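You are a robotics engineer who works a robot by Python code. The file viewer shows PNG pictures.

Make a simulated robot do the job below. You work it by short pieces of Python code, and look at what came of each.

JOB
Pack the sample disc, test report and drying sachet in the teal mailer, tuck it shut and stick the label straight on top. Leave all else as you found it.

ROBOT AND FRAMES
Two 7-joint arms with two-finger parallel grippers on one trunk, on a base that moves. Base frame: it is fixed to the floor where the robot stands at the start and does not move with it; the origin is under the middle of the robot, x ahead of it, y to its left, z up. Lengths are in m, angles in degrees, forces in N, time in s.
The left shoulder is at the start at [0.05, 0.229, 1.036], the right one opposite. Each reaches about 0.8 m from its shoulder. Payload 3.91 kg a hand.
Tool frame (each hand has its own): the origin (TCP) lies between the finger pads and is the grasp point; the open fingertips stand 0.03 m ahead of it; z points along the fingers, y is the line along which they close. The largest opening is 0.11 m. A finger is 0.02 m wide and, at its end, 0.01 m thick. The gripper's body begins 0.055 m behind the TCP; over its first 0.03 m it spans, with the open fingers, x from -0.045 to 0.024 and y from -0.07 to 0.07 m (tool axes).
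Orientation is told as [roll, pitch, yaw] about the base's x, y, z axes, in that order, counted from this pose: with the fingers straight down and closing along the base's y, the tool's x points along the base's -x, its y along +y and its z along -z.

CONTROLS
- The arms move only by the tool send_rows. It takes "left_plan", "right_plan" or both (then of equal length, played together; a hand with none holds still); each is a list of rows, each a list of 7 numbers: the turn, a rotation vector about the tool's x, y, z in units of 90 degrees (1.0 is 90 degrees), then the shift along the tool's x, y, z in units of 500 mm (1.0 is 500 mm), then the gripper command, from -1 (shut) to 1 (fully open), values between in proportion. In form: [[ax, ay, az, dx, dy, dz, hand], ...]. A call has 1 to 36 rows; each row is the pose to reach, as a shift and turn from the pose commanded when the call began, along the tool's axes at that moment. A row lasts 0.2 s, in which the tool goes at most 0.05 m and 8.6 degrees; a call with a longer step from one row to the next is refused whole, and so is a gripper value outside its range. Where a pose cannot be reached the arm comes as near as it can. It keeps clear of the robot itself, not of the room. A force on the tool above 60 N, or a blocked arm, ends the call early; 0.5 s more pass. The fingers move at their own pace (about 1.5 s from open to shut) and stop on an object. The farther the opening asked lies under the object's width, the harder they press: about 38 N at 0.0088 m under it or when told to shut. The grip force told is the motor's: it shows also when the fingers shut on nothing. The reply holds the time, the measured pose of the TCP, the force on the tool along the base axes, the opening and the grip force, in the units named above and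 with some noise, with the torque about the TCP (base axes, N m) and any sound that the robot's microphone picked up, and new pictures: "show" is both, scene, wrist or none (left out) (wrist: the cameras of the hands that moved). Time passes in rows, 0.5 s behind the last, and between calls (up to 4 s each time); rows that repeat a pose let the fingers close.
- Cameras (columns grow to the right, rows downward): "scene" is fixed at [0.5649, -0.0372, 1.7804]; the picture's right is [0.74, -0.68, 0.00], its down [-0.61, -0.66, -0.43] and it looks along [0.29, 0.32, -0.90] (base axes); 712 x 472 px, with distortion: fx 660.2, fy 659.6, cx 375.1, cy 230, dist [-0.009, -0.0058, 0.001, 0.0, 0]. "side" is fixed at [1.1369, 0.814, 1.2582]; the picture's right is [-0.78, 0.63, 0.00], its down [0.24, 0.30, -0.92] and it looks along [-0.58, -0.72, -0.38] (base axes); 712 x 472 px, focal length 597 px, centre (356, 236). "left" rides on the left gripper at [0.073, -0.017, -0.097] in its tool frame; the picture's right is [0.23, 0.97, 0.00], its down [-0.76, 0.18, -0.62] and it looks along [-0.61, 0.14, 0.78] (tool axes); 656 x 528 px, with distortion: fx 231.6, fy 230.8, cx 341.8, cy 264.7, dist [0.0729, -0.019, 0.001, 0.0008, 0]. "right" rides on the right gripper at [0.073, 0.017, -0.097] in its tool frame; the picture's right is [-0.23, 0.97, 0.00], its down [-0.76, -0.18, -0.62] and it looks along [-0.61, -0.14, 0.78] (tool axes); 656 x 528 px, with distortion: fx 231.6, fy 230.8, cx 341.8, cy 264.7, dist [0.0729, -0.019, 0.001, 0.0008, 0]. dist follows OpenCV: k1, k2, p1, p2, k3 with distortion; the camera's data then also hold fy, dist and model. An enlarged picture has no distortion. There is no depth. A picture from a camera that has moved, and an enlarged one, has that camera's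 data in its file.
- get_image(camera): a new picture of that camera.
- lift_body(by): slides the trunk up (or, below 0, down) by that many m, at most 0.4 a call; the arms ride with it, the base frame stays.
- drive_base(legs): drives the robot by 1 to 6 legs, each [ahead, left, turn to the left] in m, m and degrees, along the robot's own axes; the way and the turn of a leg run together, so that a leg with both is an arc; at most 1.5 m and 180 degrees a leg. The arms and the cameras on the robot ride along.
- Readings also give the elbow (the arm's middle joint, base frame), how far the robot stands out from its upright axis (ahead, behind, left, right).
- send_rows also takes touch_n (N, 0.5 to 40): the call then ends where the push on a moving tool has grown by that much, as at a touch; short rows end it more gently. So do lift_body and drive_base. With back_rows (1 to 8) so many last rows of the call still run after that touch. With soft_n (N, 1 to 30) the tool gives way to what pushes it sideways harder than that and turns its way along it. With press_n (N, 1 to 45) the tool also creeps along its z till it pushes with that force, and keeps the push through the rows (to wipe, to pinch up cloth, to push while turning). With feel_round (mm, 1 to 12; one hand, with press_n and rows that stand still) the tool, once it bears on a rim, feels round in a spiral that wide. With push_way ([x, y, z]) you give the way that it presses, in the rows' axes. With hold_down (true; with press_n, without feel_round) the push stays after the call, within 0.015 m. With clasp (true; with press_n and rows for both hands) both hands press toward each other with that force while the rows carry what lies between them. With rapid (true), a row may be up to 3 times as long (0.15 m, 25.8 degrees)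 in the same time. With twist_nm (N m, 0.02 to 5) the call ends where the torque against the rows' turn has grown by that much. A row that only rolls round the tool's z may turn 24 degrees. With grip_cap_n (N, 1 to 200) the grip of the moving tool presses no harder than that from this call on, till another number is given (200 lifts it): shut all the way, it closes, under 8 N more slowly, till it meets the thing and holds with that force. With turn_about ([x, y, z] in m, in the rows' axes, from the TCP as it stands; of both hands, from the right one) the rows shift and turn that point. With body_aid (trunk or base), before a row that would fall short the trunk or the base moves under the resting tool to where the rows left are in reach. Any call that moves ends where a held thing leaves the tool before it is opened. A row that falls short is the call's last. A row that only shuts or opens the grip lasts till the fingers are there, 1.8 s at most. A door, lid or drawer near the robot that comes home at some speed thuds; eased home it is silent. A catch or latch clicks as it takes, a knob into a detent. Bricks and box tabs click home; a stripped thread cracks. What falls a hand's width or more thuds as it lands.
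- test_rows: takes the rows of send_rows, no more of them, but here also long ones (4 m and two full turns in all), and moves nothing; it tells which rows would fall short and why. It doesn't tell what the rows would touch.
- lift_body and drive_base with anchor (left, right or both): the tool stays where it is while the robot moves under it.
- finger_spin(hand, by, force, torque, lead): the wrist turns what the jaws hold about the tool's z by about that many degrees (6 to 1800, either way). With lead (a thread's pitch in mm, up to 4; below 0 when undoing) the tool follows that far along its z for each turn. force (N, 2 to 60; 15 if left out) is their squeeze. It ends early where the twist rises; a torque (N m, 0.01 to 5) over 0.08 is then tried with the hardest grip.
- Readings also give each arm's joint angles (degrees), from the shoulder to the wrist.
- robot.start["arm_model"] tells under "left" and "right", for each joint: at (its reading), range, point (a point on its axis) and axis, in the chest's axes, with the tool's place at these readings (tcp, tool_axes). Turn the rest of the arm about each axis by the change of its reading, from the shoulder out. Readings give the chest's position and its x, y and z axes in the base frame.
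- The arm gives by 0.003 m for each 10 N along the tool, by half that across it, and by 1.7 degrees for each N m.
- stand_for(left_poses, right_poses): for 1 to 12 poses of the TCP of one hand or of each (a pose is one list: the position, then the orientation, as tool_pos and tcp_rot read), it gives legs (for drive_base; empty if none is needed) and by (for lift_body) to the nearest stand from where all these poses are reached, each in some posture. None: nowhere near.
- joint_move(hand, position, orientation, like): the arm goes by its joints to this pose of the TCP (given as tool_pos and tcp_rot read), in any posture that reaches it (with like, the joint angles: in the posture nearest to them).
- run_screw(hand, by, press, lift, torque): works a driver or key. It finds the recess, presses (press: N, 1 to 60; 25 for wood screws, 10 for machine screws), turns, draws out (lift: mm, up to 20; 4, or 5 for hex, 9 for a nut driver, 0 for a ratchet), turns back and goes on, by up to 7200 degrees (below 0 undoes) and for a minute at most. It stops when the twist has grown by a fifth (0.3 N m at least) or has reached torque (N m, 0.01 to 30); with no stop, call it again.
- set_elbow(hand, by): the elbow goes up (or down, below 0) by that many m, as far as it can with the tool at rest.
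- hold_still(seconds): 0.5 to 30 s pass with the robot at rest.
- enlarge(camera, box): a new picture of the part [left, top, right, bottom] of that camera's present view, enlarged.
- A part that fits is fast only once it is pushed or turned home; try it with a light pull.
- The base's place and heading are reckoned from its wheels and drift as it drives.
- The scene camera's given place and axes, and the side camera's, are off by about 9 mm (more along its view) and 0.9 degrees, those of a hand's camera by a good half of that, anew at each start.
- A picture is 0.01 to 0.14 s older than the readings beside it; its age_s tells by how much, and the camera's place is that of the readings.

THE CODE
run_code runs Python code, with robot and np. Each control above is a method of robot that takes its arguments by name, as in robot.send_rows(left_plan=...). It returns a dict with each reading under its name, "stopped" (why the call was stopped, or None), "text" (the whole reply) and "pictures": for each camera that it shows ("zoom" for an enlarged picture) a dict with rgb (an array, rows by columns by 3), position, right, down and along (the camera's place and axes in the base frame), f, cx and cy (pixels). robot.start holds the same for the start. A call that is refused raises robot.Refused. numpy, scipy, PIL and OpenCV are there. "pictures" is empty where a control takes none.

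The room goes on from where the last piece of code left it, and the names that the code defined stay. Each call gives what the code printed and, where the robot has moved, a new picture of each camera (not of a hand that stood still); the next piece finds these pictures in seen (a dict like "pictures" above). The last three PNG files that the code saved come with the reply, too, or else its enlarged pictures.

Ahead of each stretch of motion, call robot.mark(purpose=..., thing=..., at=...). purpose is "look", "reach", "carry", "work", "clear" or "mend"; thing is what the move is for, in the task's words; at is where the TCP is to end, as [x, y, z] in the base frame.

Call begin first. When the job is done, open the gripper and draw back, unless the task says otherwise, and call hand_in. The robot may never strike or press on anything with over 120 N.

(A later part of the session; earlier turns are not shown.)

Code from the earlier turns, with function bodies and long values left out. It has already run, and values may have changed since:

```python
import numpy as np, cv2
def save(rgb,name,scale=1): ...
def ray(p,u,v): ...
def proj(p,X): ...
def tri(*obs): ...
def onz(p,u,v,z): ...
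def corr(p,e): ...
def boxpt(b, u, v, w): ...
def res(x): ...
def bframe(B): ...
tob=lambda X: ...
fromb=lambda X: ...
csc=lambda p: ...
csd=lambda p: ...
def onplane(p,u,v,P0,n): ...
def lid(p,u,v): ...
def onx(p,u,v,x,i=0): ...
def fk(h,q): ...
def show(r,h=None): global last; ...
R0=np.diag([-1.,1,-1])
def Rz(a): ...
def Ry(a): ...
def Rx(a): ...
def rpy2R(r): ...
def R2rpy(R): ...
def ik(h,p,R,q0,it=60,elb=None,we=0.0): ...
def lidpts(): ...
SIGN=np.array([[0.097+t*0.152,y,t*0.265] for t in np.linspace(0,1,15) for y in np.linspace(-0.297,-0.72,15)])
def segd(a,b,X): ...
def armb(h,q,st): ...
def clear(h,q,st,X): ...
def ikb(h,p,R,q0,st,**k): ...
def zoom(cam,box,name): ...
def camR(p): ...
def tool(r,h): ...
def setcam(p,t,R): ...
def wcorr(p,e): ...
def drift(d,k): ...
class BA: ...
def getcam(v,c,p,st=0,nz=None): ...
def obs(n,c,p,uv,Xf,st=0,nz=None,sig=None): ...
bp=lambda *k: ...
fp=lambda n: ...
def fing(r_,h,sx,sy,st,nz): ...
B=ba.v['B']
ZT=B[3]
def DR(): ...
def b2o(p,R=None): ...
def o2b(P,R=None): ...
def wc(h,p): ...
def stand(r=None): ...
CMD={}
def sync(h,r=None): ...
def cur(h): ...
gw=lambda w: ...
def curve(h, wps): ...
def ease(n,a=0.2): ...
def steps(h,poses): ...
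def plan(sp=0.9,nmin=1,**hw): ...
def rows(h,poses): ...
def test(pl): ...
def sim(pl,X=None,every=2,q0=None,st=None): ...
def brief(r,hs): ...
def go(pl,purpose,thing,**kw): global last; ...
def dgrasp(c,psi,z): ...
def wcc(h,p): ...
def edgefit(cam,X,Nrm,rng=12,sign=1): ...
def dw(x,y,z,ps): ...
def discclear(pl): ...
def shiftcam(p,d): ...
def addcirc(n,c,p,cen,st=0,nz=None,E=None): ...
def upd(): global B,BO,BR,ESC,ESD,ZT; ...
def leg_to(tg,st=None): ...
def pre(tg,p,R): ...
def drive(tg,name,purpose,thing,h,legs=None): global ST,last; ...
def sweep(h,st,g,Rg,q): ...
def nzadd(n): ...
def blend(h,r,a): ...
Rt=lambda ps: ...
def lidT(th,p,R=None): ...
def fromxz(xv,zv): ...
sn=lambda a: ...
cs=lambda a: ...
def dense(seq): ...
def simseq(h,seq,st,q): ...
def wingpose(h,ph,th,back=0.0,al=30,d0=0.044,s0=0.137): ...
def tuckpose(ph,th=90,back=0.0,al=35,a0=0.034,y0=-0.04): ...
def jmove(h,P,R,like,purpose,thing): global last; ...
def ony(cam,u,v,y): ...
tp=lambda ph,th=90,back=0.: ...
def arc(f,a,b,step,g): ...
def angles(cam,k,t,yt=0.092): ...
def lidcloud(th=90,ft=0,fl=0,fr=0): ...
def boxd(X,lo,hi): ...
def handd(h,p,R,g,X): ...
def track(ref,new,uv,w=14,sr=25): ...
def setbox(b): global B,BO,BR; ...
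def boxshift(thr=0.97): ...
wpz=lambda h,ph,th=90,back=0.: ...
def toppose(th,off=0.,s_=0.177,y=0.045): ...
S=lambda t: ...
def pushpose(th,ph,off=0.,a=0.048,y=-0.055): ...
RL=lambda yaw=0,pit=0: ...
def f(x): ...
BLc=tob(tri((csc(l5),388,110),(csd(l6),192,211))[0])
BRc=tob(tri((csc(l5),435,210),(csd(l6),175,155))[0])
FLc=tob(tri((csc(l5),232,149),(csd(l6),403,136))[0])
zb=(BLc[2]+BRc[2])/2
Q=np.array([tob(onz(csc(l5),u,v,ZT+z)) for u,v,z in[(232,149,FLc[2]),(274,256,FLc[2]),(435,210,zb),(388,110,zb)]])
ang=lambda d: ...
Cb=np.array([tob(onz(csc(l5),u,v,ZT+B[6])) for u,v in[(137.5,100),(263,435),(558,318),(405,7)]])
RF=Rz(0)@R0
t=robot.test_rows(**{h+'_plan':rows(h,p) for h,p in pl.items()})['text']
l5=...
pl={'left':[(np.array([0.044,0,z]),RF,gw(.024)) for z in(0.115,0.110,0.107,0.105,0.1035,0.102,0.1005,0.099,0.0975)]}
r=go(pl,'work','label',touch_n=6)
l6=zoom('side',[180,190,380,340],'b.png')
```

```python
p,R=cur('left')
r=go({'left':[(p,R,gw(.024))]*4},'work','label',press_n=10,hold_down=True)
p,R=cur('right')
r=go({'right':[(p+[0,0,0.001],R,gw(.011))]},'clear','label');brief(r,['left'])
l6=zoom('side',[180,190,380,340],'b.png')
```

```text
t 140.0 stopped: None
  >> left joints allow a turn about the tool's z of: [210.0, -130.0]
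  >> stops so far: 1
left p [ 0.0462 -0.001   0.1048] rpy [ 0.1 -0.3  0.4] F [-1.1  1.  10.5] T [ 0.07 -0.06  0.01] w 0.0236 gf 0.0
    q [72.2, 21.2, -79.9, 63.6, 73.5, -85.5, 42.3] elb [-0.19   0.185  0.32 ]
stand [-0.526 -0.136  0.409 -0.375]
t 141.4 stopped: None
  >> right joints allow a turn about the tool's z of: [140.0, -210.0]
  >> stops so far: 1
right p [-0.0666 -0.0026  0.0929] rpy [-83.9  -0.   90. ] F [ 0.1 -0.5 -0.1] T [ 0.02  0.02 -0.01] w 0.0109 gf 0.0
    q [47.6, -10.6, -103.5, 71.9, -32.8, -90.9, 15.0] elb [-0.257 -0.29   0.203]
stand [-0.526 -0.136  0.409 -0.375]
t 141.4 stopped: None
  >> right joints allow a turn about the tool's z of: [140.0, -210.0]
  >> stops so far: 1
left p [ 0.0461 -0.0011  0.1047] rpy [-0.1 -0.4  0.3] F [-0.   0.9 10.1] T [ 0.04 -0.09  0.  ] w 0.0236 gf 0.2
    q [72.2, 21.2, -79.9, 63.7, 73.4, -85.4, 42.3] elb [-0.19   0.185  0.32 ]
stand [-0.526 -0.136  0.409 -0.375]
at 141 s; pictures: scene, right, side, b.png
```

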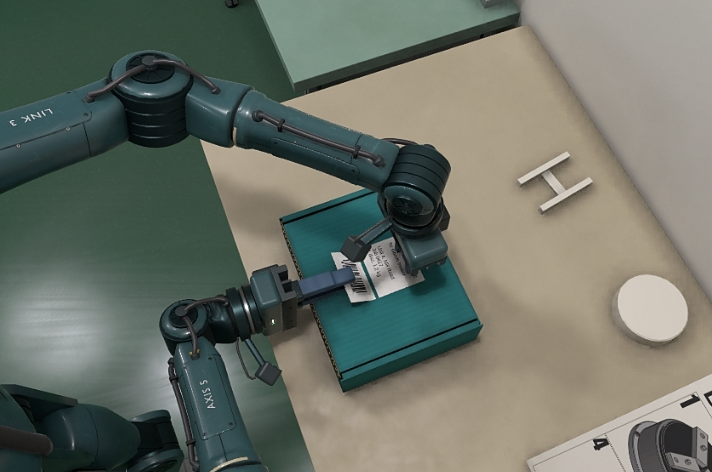

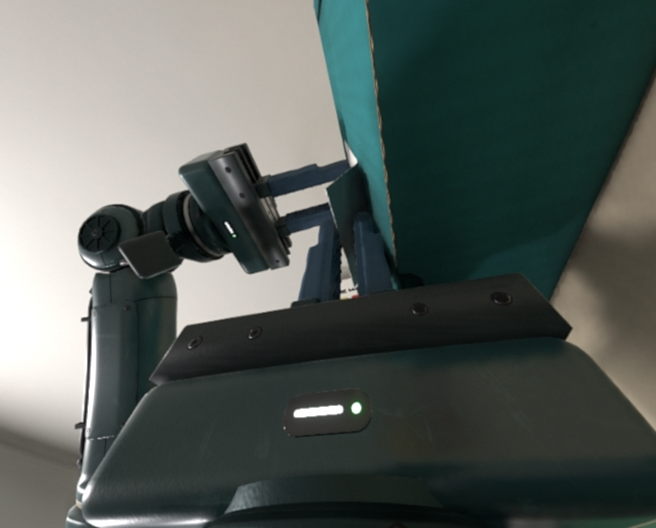

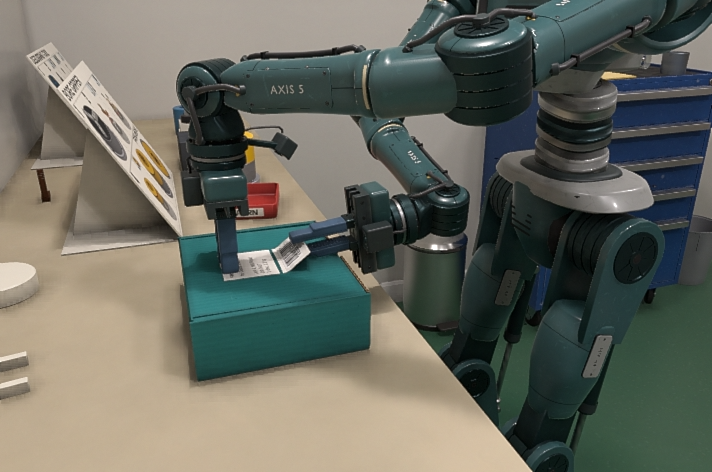

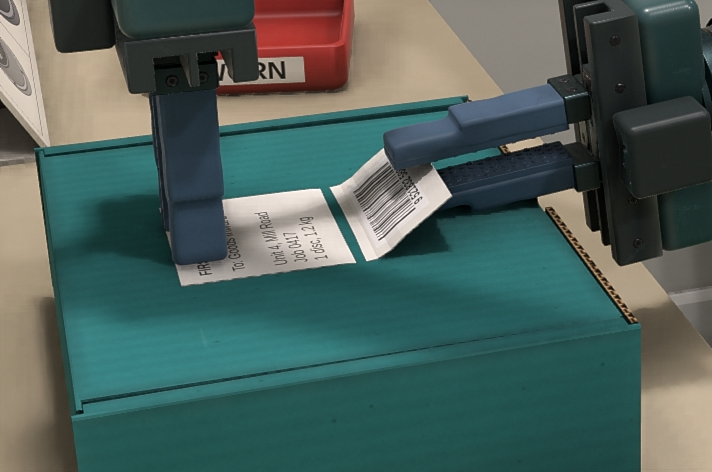

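```python
p,R=cur('right')
pl=plan(sp=0.6,right=[(p+[-0.03,0,0.001],R,None),(p+[-0.08,-0.02,0.008],R,gw(.02)),([-0.17,-0.14,0.14],RL(10,8),gw(.07))]);sim(pl,X=[SIGN],every=3)
t=robot.test_rows(right_plan=rows('right',pl['right']))['text'];print(t)
if t=='every row is in reach':
    r=go(pl,'clear','label');brief(r,['left'])
    l6=zoom('side',[180,190,380,340],'b.png')
```

```text
right 0 [-0.08  -0.002  0.095] [  47.  -11. -104.   74.  -33.  -93.   14.] 0.0 elb [-0.26 -0.29  0.2 ] [0.342]
right 3 [-0.146 -0.02   0.102] [  44.   -8. -108.   87.  -37. -104.   11.] 0.0 elb [-0.27 -0.31  0.19] [0.351]
right 6 [-0.165 -0.075  0.12 ] [  48.    4. -111.  106.  -38. -106.    9.] 0.0 elb [-0.25 -0.37  0.19] [0.341]
right 9 [-0.17 -0.14  0.14] [  53.   18. -115.  122.  -39. -103.   10.] 0.0 elb [-0.24 -0.45  0.22] [0.346]
every row is in reach
t 143.9 stopped: None
  >> right joints allow a turn about the tool's z of: [190.0, -200.0]
  >> stops so far: 1
right p [-0.1698 -0.1407  0.1406] rpy [-81.7   0.   99.8] F [0.1 0.  0.3] T [ 0.02 -0.02 -0.02] w 0.0704 gf 0.0
    q [45.4, 21.1, -107.6, 121.7, -44.2, -98.2, 3.8] elb [-0.272 -0.458  0.196]
stand [-0.526 -0.136  0.409 -0.38 ]
t 143.9 stopped: None
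  >> right joints allow a turn about the tool's z of: [190.0, -200.0]
  >> stops so far: 1
left p [ 0.045  -0.0014  0.1034] rpy [-0.1 -0.4  0.3] F [ 0.2  1.2 10.6] T [ 0.06 -0.11 -0.02] w 0.0236 gf 0.2
    q [72.2, 21.2, -80.0, 63.6, 73.4, -85.3, 42.3] elb [-0.19   0.185  0.32 ]
stand [-0.526 -0.136  0.409 -0.38 ]
at 144 s; pictures: scene, right, side, b.png
```

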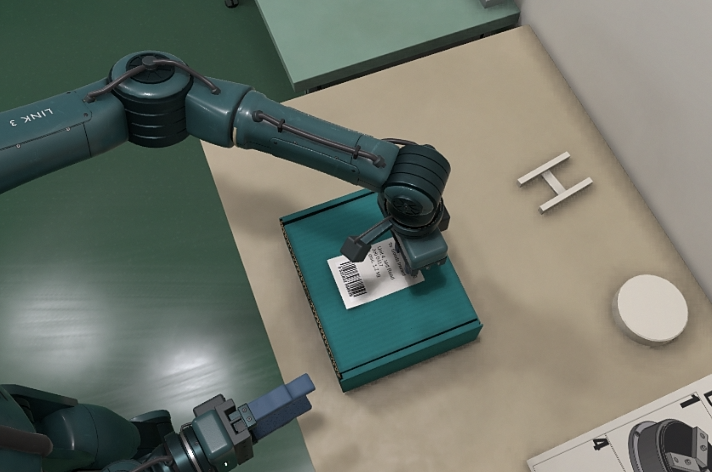

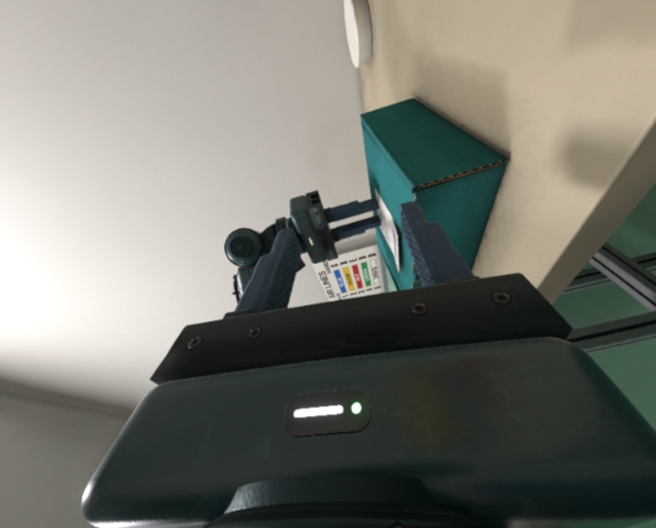

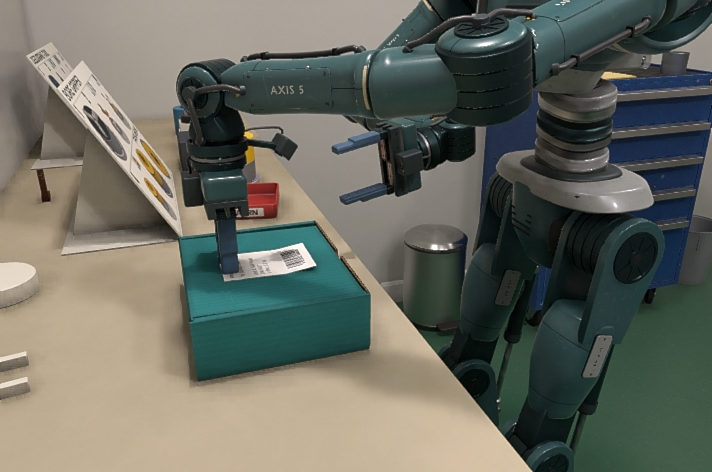

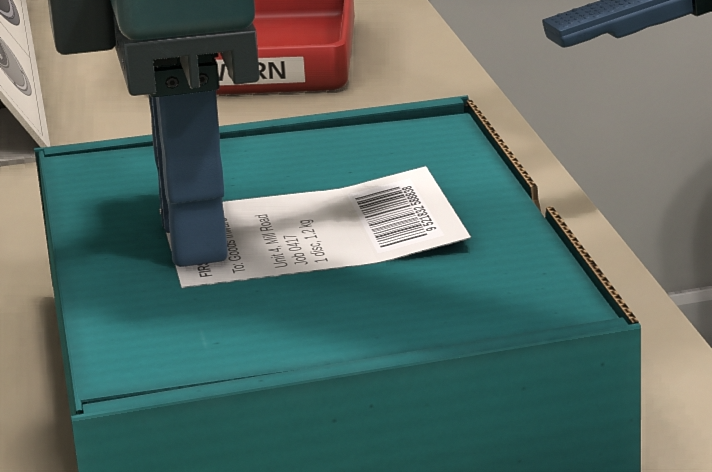

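```python
CMD['left']=b2o([0.0457,-0.0012,0.1005],cur('left')[1])
g24=gw(.024)
r=go({'left':[(np.array(a),RF,g24) for a in([0.045,-0.001,0.110],[0.032,-0.001,0.115],[0.012,-0.001,0.115],[0.0,-0.001,0.111],[-0.001,-0.001,0.106])]},'work','label');sync('left')
p,R=cur('left')
r=go({'left':[(p,R,g24)]*5},'work','label',press_n=6)
l6=zoom('side',[180,190,380,340],'b.png')
```

```text
t 145.2 stopped: None
  >> left joints allow a turn about the tool's z of: [220.0, -150.0]
  >> stops so far: 1
left p [-0.0015  0.      0.103 ] rpy [-0.3  0.2 -0.3] F [0.5 0.2 1.3] T [-0.02 -0.02  0.02] w 0.0236 gf 0.2
    q [69.6, 28.0, -79.5, 79.2, 72.5, -87.1, 50.1] elb [-0.206  0.221  0.315]
stand [-0.526 -0.136  0.409 -0.375]
t 146.4 stopped: None
  >> left joints allow a turn about the tool's z of: [220.0, -150.0]
  >> stops so far: 1
left p [-0.0015 -0.0001  0.1029] rpy [-0.1  0.2 -0.2] F [-0.7  0.9  4.9] T [ 0.09 -0.02 -0.01] w 0.0239 gf 1.1
    q [69.5, 27.9, -79.5, 79.1, 72.4, -87.1, 50.1] elb [-0.206  0.221  0.315]
stand [-0.527 -0.135  0.409 -0.375]
at 146 s; pictures: scene, left, side, b.png
```

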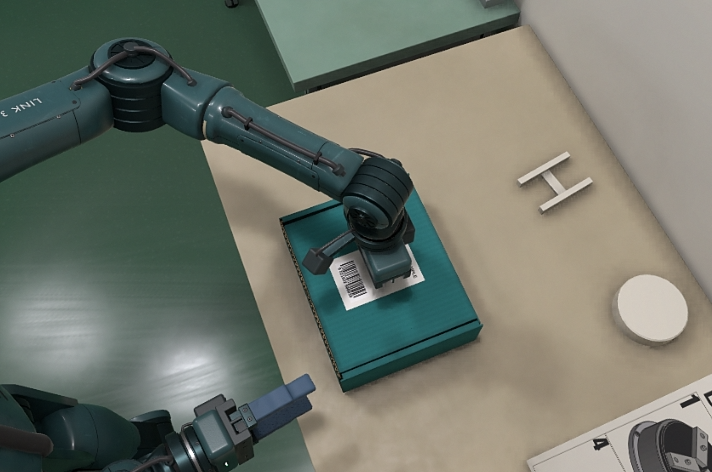

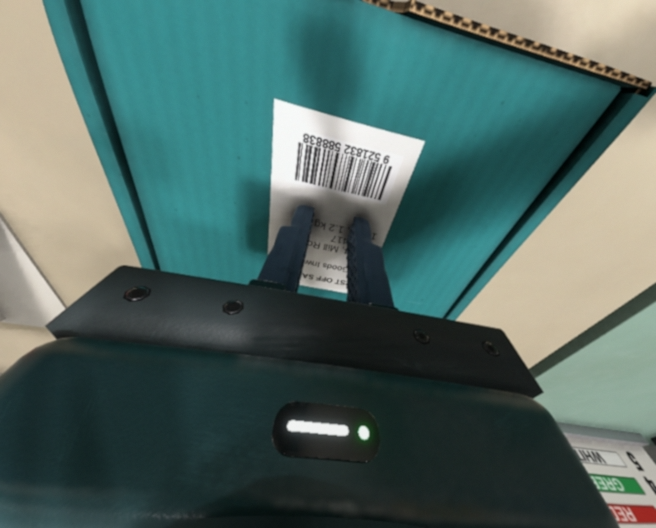

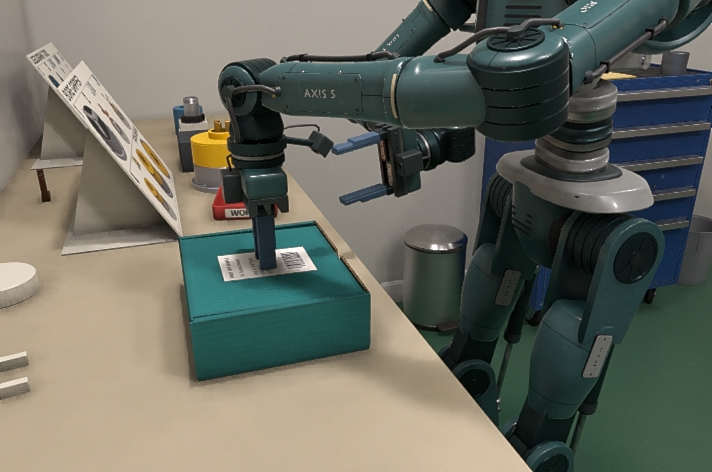

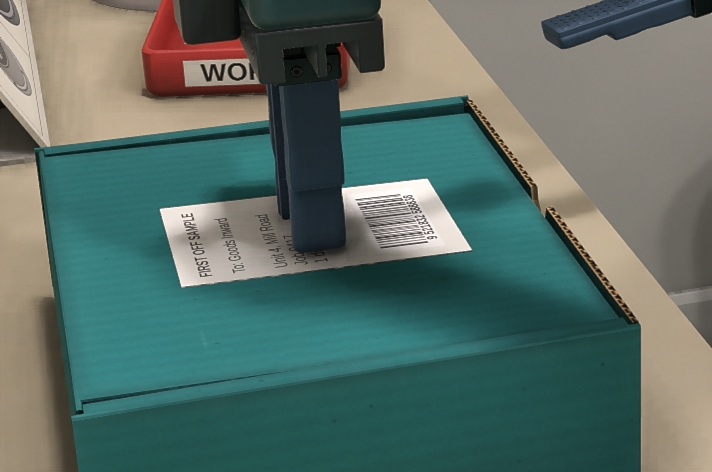

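```python
CMD['left']=b2o([-0.0015,0,0.1003],cur('left')[1])
r=go({'left':[(np.array(a),RF,g24) for a in([-0.003,0,0.110],[-0.014,0,0.114],[-0.031,-0.0005,0.114],[-0.041,-0.001,0.110],[-0.042,-0.001,0.104])]},'work','label');sync('left')
p,R=cur('left')
r=go({'left':[(p,R,g24)]*6},'work','label',press_n=8)
l6=zoom('side',[180,190,380,340],'b.png')
```

```text
t 147.7 stopped: None
  >> left joints allow a turn about the tool's z of: [230.0, -120.0]
  >> stops so far: 1
left p [-0.0433 -0.0005  0.1044] rpy [-0.1  0.2 -0.2] F [-0.3 -0.4  0. ] T [ 0.    0.   -0.07] w 0.0238 gf 0.0
    q [67.4, 32.6, -79.3, 90.9, 71.2, -88.4, 57.0] elb [-0.223  0.24   0.309]
stand [-0.525 -0.136  0.41  -0.38 ]
t 149.1 stopped: None
  >> left joints allow a turn about the tool's z of: [230.0, -120.0]
  >> stops so far: 1
left p [-0.043  -0.0005  0.1011] rpy [-0.1 -0.1 -0.2] F [-2.1  0.6  8.2] T [ 0.05 -0.02  0.01] w 0.0238 gf 1.0
    q [67.2, 32.5, -79.4, 90.7, 70.9, -88.2, 56.9] elb [-0.222  0.241  0.309]
stand [-0.527 -0.136  0.408 -0.375]
at 149 s; pictures: scene, left, side, b.png
```

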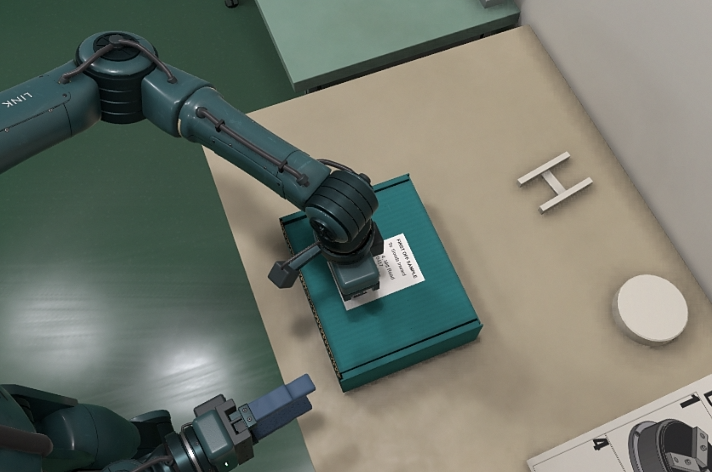

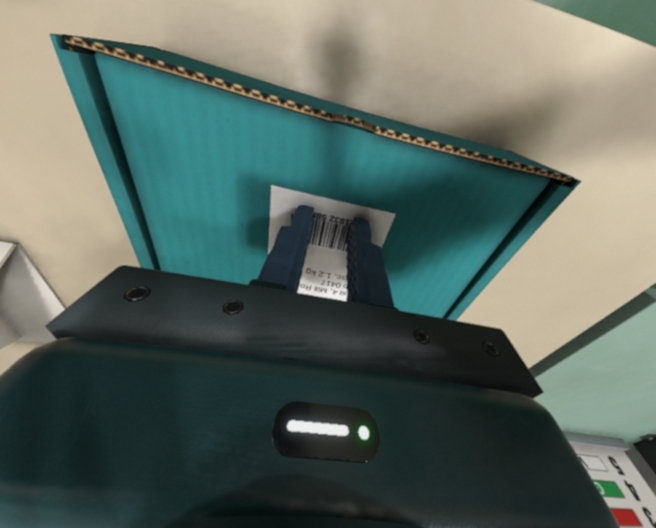

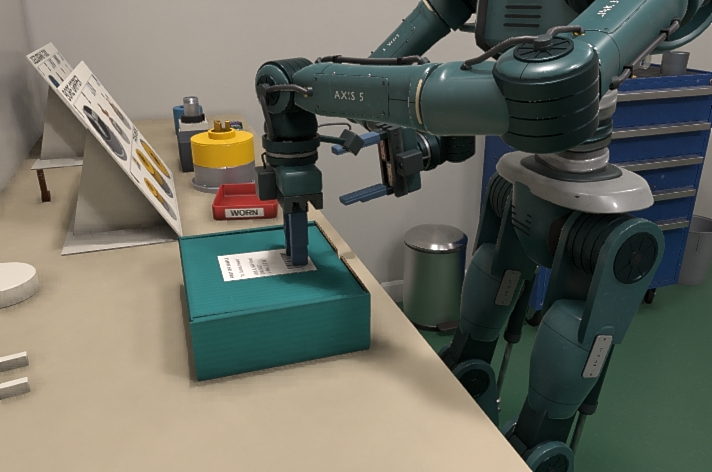

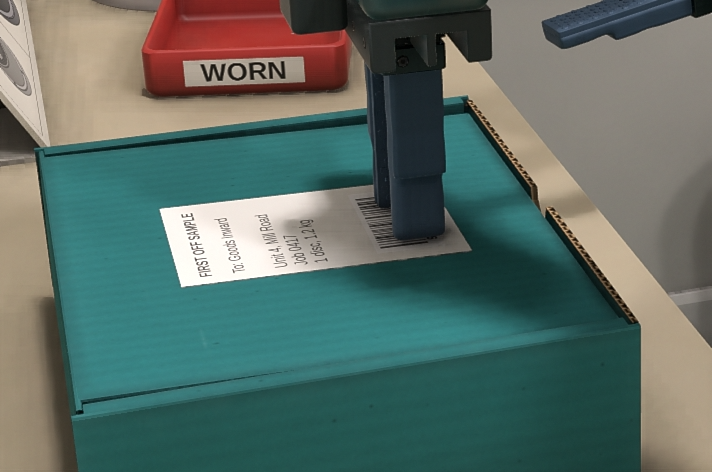

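```python
CMD['left']=b2o([-0.043,-0.0005,0.098],cur('left')[1])
pl=plan(sp=0.85,left=[([-0.046,0.004,0.14],RF,None),([-0.14,0.16,0.27],Rz(-25)@R0,1.)],right=[([-0.19,-0.30,0.21],RL(10,15),1.)]);sim(pl,X=[SIGN],every=4)
t=robot.test_rows(**{h+'_plan':rows(h,p) for h,p in pl.items()})['text'];print(t)
if t=='every row is in reach':
    r=go(pl,'clear','label')
    l5=zoom('scene',[270,170,500,400],'a.png')
    l6=zoom('side',[170,200,390,390],'b.png')
    l7=zoom('left',[60,60,400,300],'c.png')
```

```text
left 0 [-0.044  0.001  0.117] [ 69.  33. -79.  92.  72. -90.  57.] 0.0 elb [-0.22  0.24  0.31] [0.294]
left 4 [-0.075  0.051  0.218] [  76.   44.  -73.  105.   83. -100.   47.] 0.0 elb [-0.24  0.29  0.36] [0.392]
left 8 [-0.14  0.16  0.27] [  78.   68.  -66.  119.   92. -103.   26.] 0.0 elb [-0.34  0.37  0.39] [0.539]
right 0 [-0.171 -0.151  0.145] [  46.   23. -108.  124.  -44.  -98.    4.] 0.0 elb [-0.27 -0.47  0.2 ] [0.355]
right 4 [-0.181 -0.231  0.18 ] [  50.   41. -109.  141.  -41.  -95.    3.] 0.0 elb [-0.29 -0.55  0.25] [0.362]
right 8 [-0.19 -0.3   0.21] [-33.   9. -15. 141. -16. -28. -75.] 0.0519 elb [-0.63 -0.41  0.14] [0.34]
right hand would fall short: row 7, 8, 9 (row 7: joint 4 at its end (1 is at the shoulder); short by 0.024 m and 1.0 degrees; the last pose is in reach with the trunk moved by -0.35 m; with body_aid the robot looks for a place from which the rows are in reach)
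at 149 s; pictures: scene, side
```

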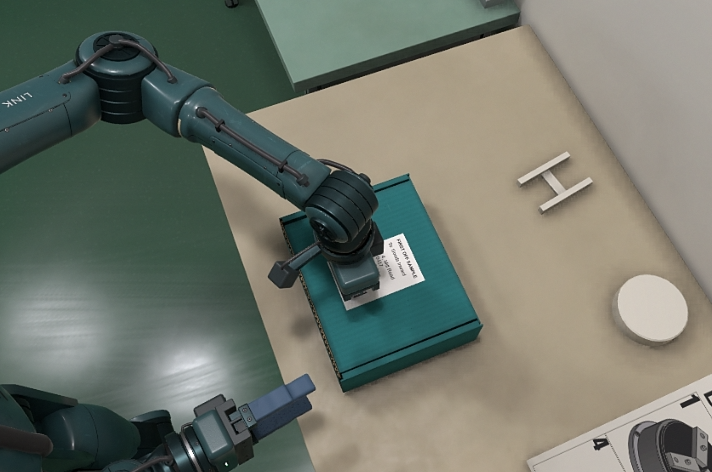

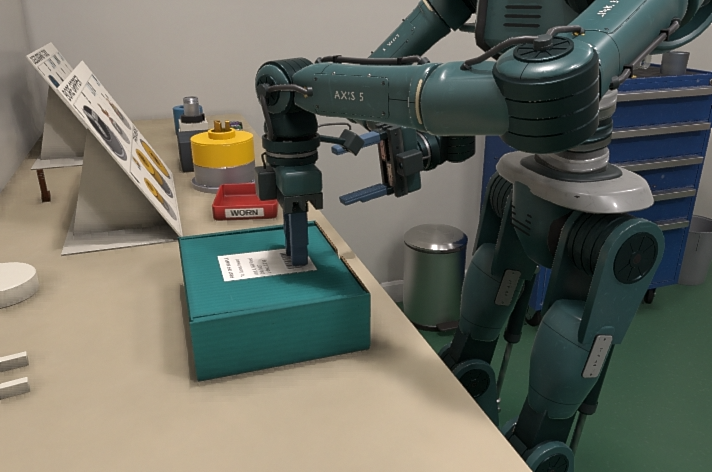

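```python
pl=plan(sp=0.85,left=[([-0.046,0.004,0.14],RF,None),([-0.14,0.16,0.27],Rz(-25)@R0,1.)],right=[([-0.16,-0.245,0.185],RL(10,4),1.)]);sim(pl,X=[SIGN],every=4)
t=robot.test_rows(**{h+'_plan':rows(h,p) for h,p in pl.items()})['text'];print(t)
if t=='every row is in reach':
    r=go(pl,'clear','label')
    l5=zoom('scene',[270,170,500,400],'a.png')
    l6=zoom('side',[170,200,390,390],'b.png')
    l7=zoom('left',[60,60,400,300],'c.png')
```

```text
left 0 [-0.044  0.001  0.117] [ 69.  33. -79.  92.  72. -90.  57.] 0.0 elb [-0.22  0.24  0.31] [0.294]
left 4 [-0.075  0.051  0.218] [  76.   44.  -73.  105.   83. -100.   47.] 0.0 elb [-0.24  0.29  0.36] [0.392]
left 8 [-0.14  0.16  0.27] [  78.   68.  -66.  119.   92. -103.   26.] 0.0 elb [-0.34  0.37  0.39] [0.539]
right 0 [-0.169 -0.147  0.143] [  46.   23. -108.  123.  -45.  -98.    4.] 0.0 elb [-0.27 -0.47  0.2 ] [0.354]
right 4 [-0.164 -0.2    0.166] [  49.   33. -110.  131.  -47.  -95.    6.] 0.0 elb [-0.28 -0.52  0.23] [0.343]
right 8 [-0.16  -0.245  0.185] [  52.   44. -111.  137.  -49.  -91.    9.] 0.0 elb [-0.3  -0.57  0.26] [0.336]
every row is in reach
t 151.5 stopped: None
  >> left joints allow a turn about the tool's z of: [190.0, -140.0]
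  >> right joints allow a turn about the tool's z of: [200.0, -210.0]
  >> stops so far: 1
left p [-0.1404  0.1595  0.2695] rpy [ -0.1   0.1 -24.8] F [ 0.3 -0.4  0.4] T [ 0.01  0.01 -0.01] w 0.1099 gf 0.0
    q [76.8, 67.8, -64.6, 119.0, 92.1, -103.9, 25.8] elb [-0.339  0.372  0.386]
right p [-0.1588 -0.2443  0.1839] rpy [-85.4   0.   99.9] F [ 0.2 -0.7  0.4] T [-0.    0.01 -0.01] w 0.1098 gf 0.1
    q [52.1, 43.9, -110.7, 136.5, -48.8, -91.3, 8.6] elb [-0.296 -0.565  0.259]
stand [-0.526 -0.136  0.409 -0.38 ]
at 152 s; pictures: scene, right, left, side, a.png, b.png, c.png
```

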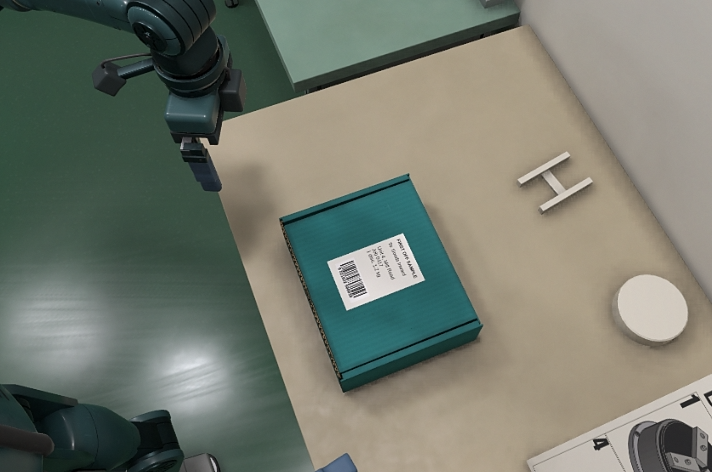

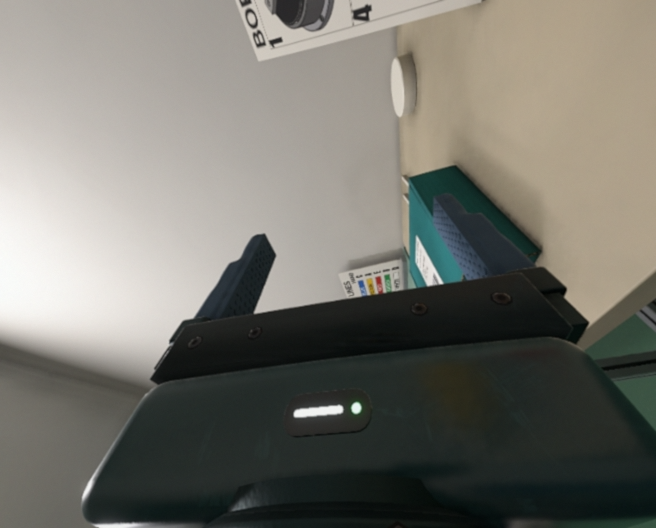

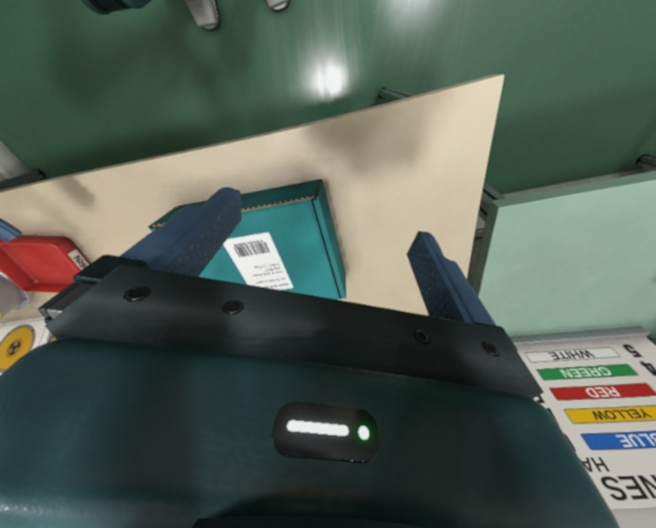

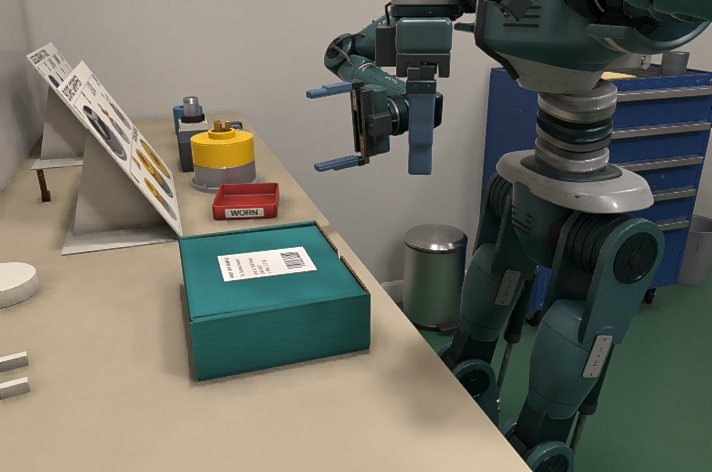

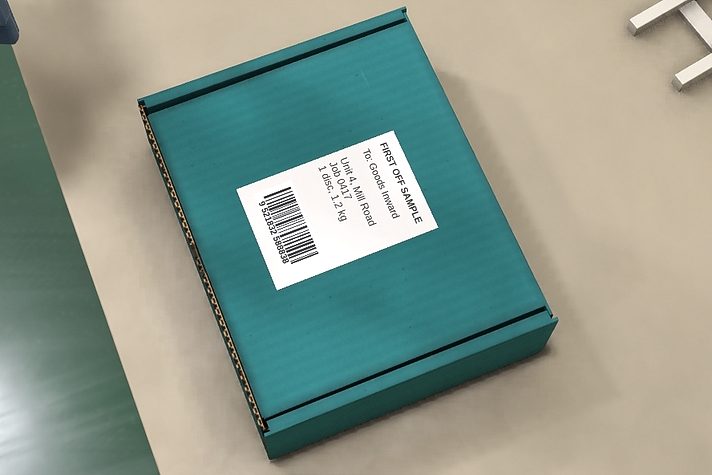

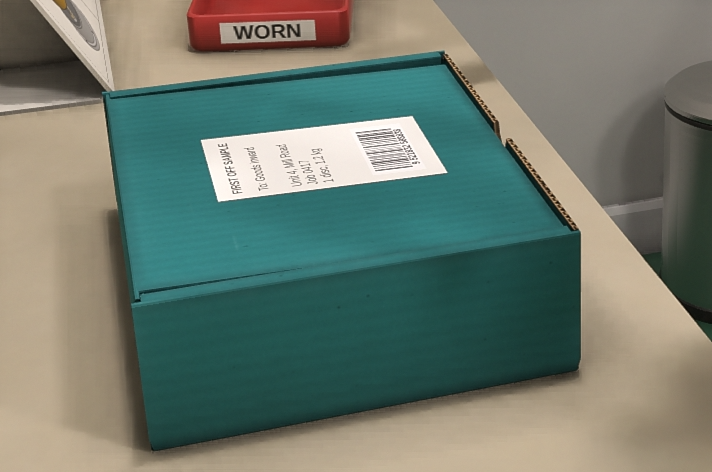

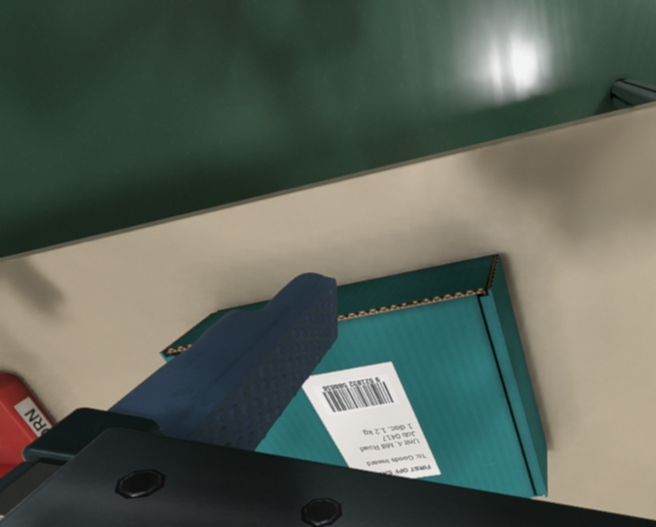

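```python
Q=np.array([tob(tri((csc(l5),*a),(csd(l6),*b))[0]) for a,b in[((236,189),(448,172)),((276,290),(413,116)),((439,226),(201,140)),((393,130),(218,201))]]);print(Q,Q.mean(0))
print('angle',ang(Q[0]-Q[1])-90,ang(Q[3]-Q[2])-90,ang(Q[3]+Q[2]-Q[0]-Q[1]))
r=robot.hold_still(seconds=3);print(r['stopped'],[l for l in r['text'].split('\n') if 'sound' in l])
l8=zoom('side',[170,200,390,390],'a.png')
print([track(l6,l8,uv)[0].round(2) for uv in[(448,172),(413,116),(201,140),(218,201),(445,62)]])
```

```text
[[-0.0599  0.0374  0.0716]
 [-0.0601 -0.0385  0.0713]
 [ 0.0547 -0.0379  0.0742]
 [ 0.0543  0.0376  0.0742]] [-0.0028 -0.0004  0.0728]
angle -0.1639158348903038 0.3256336405942335 0.20370521403577485
None []
[array([-0.02, -0.  ]), array([0.  , 0.01]), array([0.01, 0.01]), array([-0.01, -0.01]), array([-0.  , -0.01])]
at 155 s; pictures: scene, side, a.png
```

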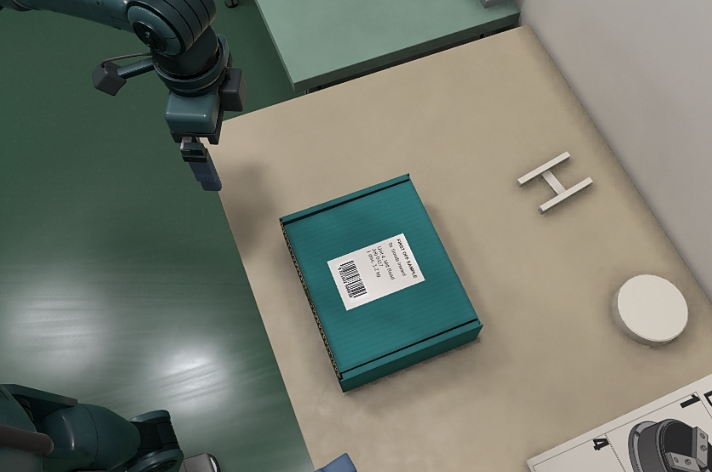

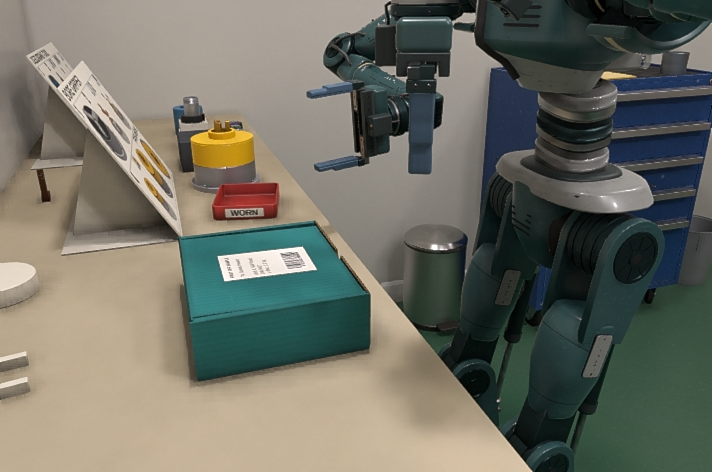

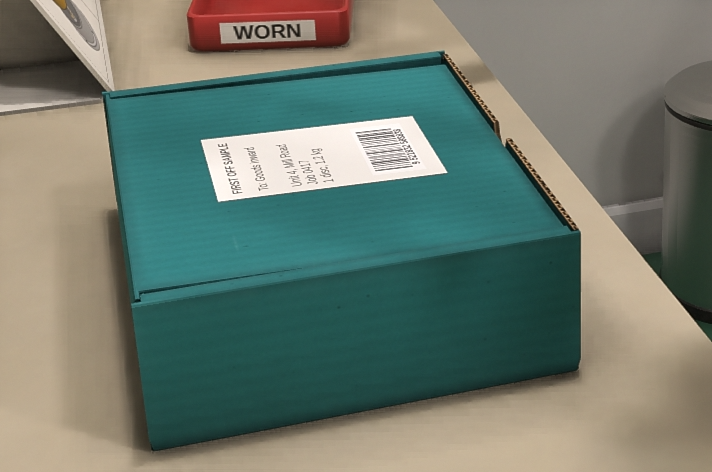

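Request:
hand_in()

```text
Handed in.
```

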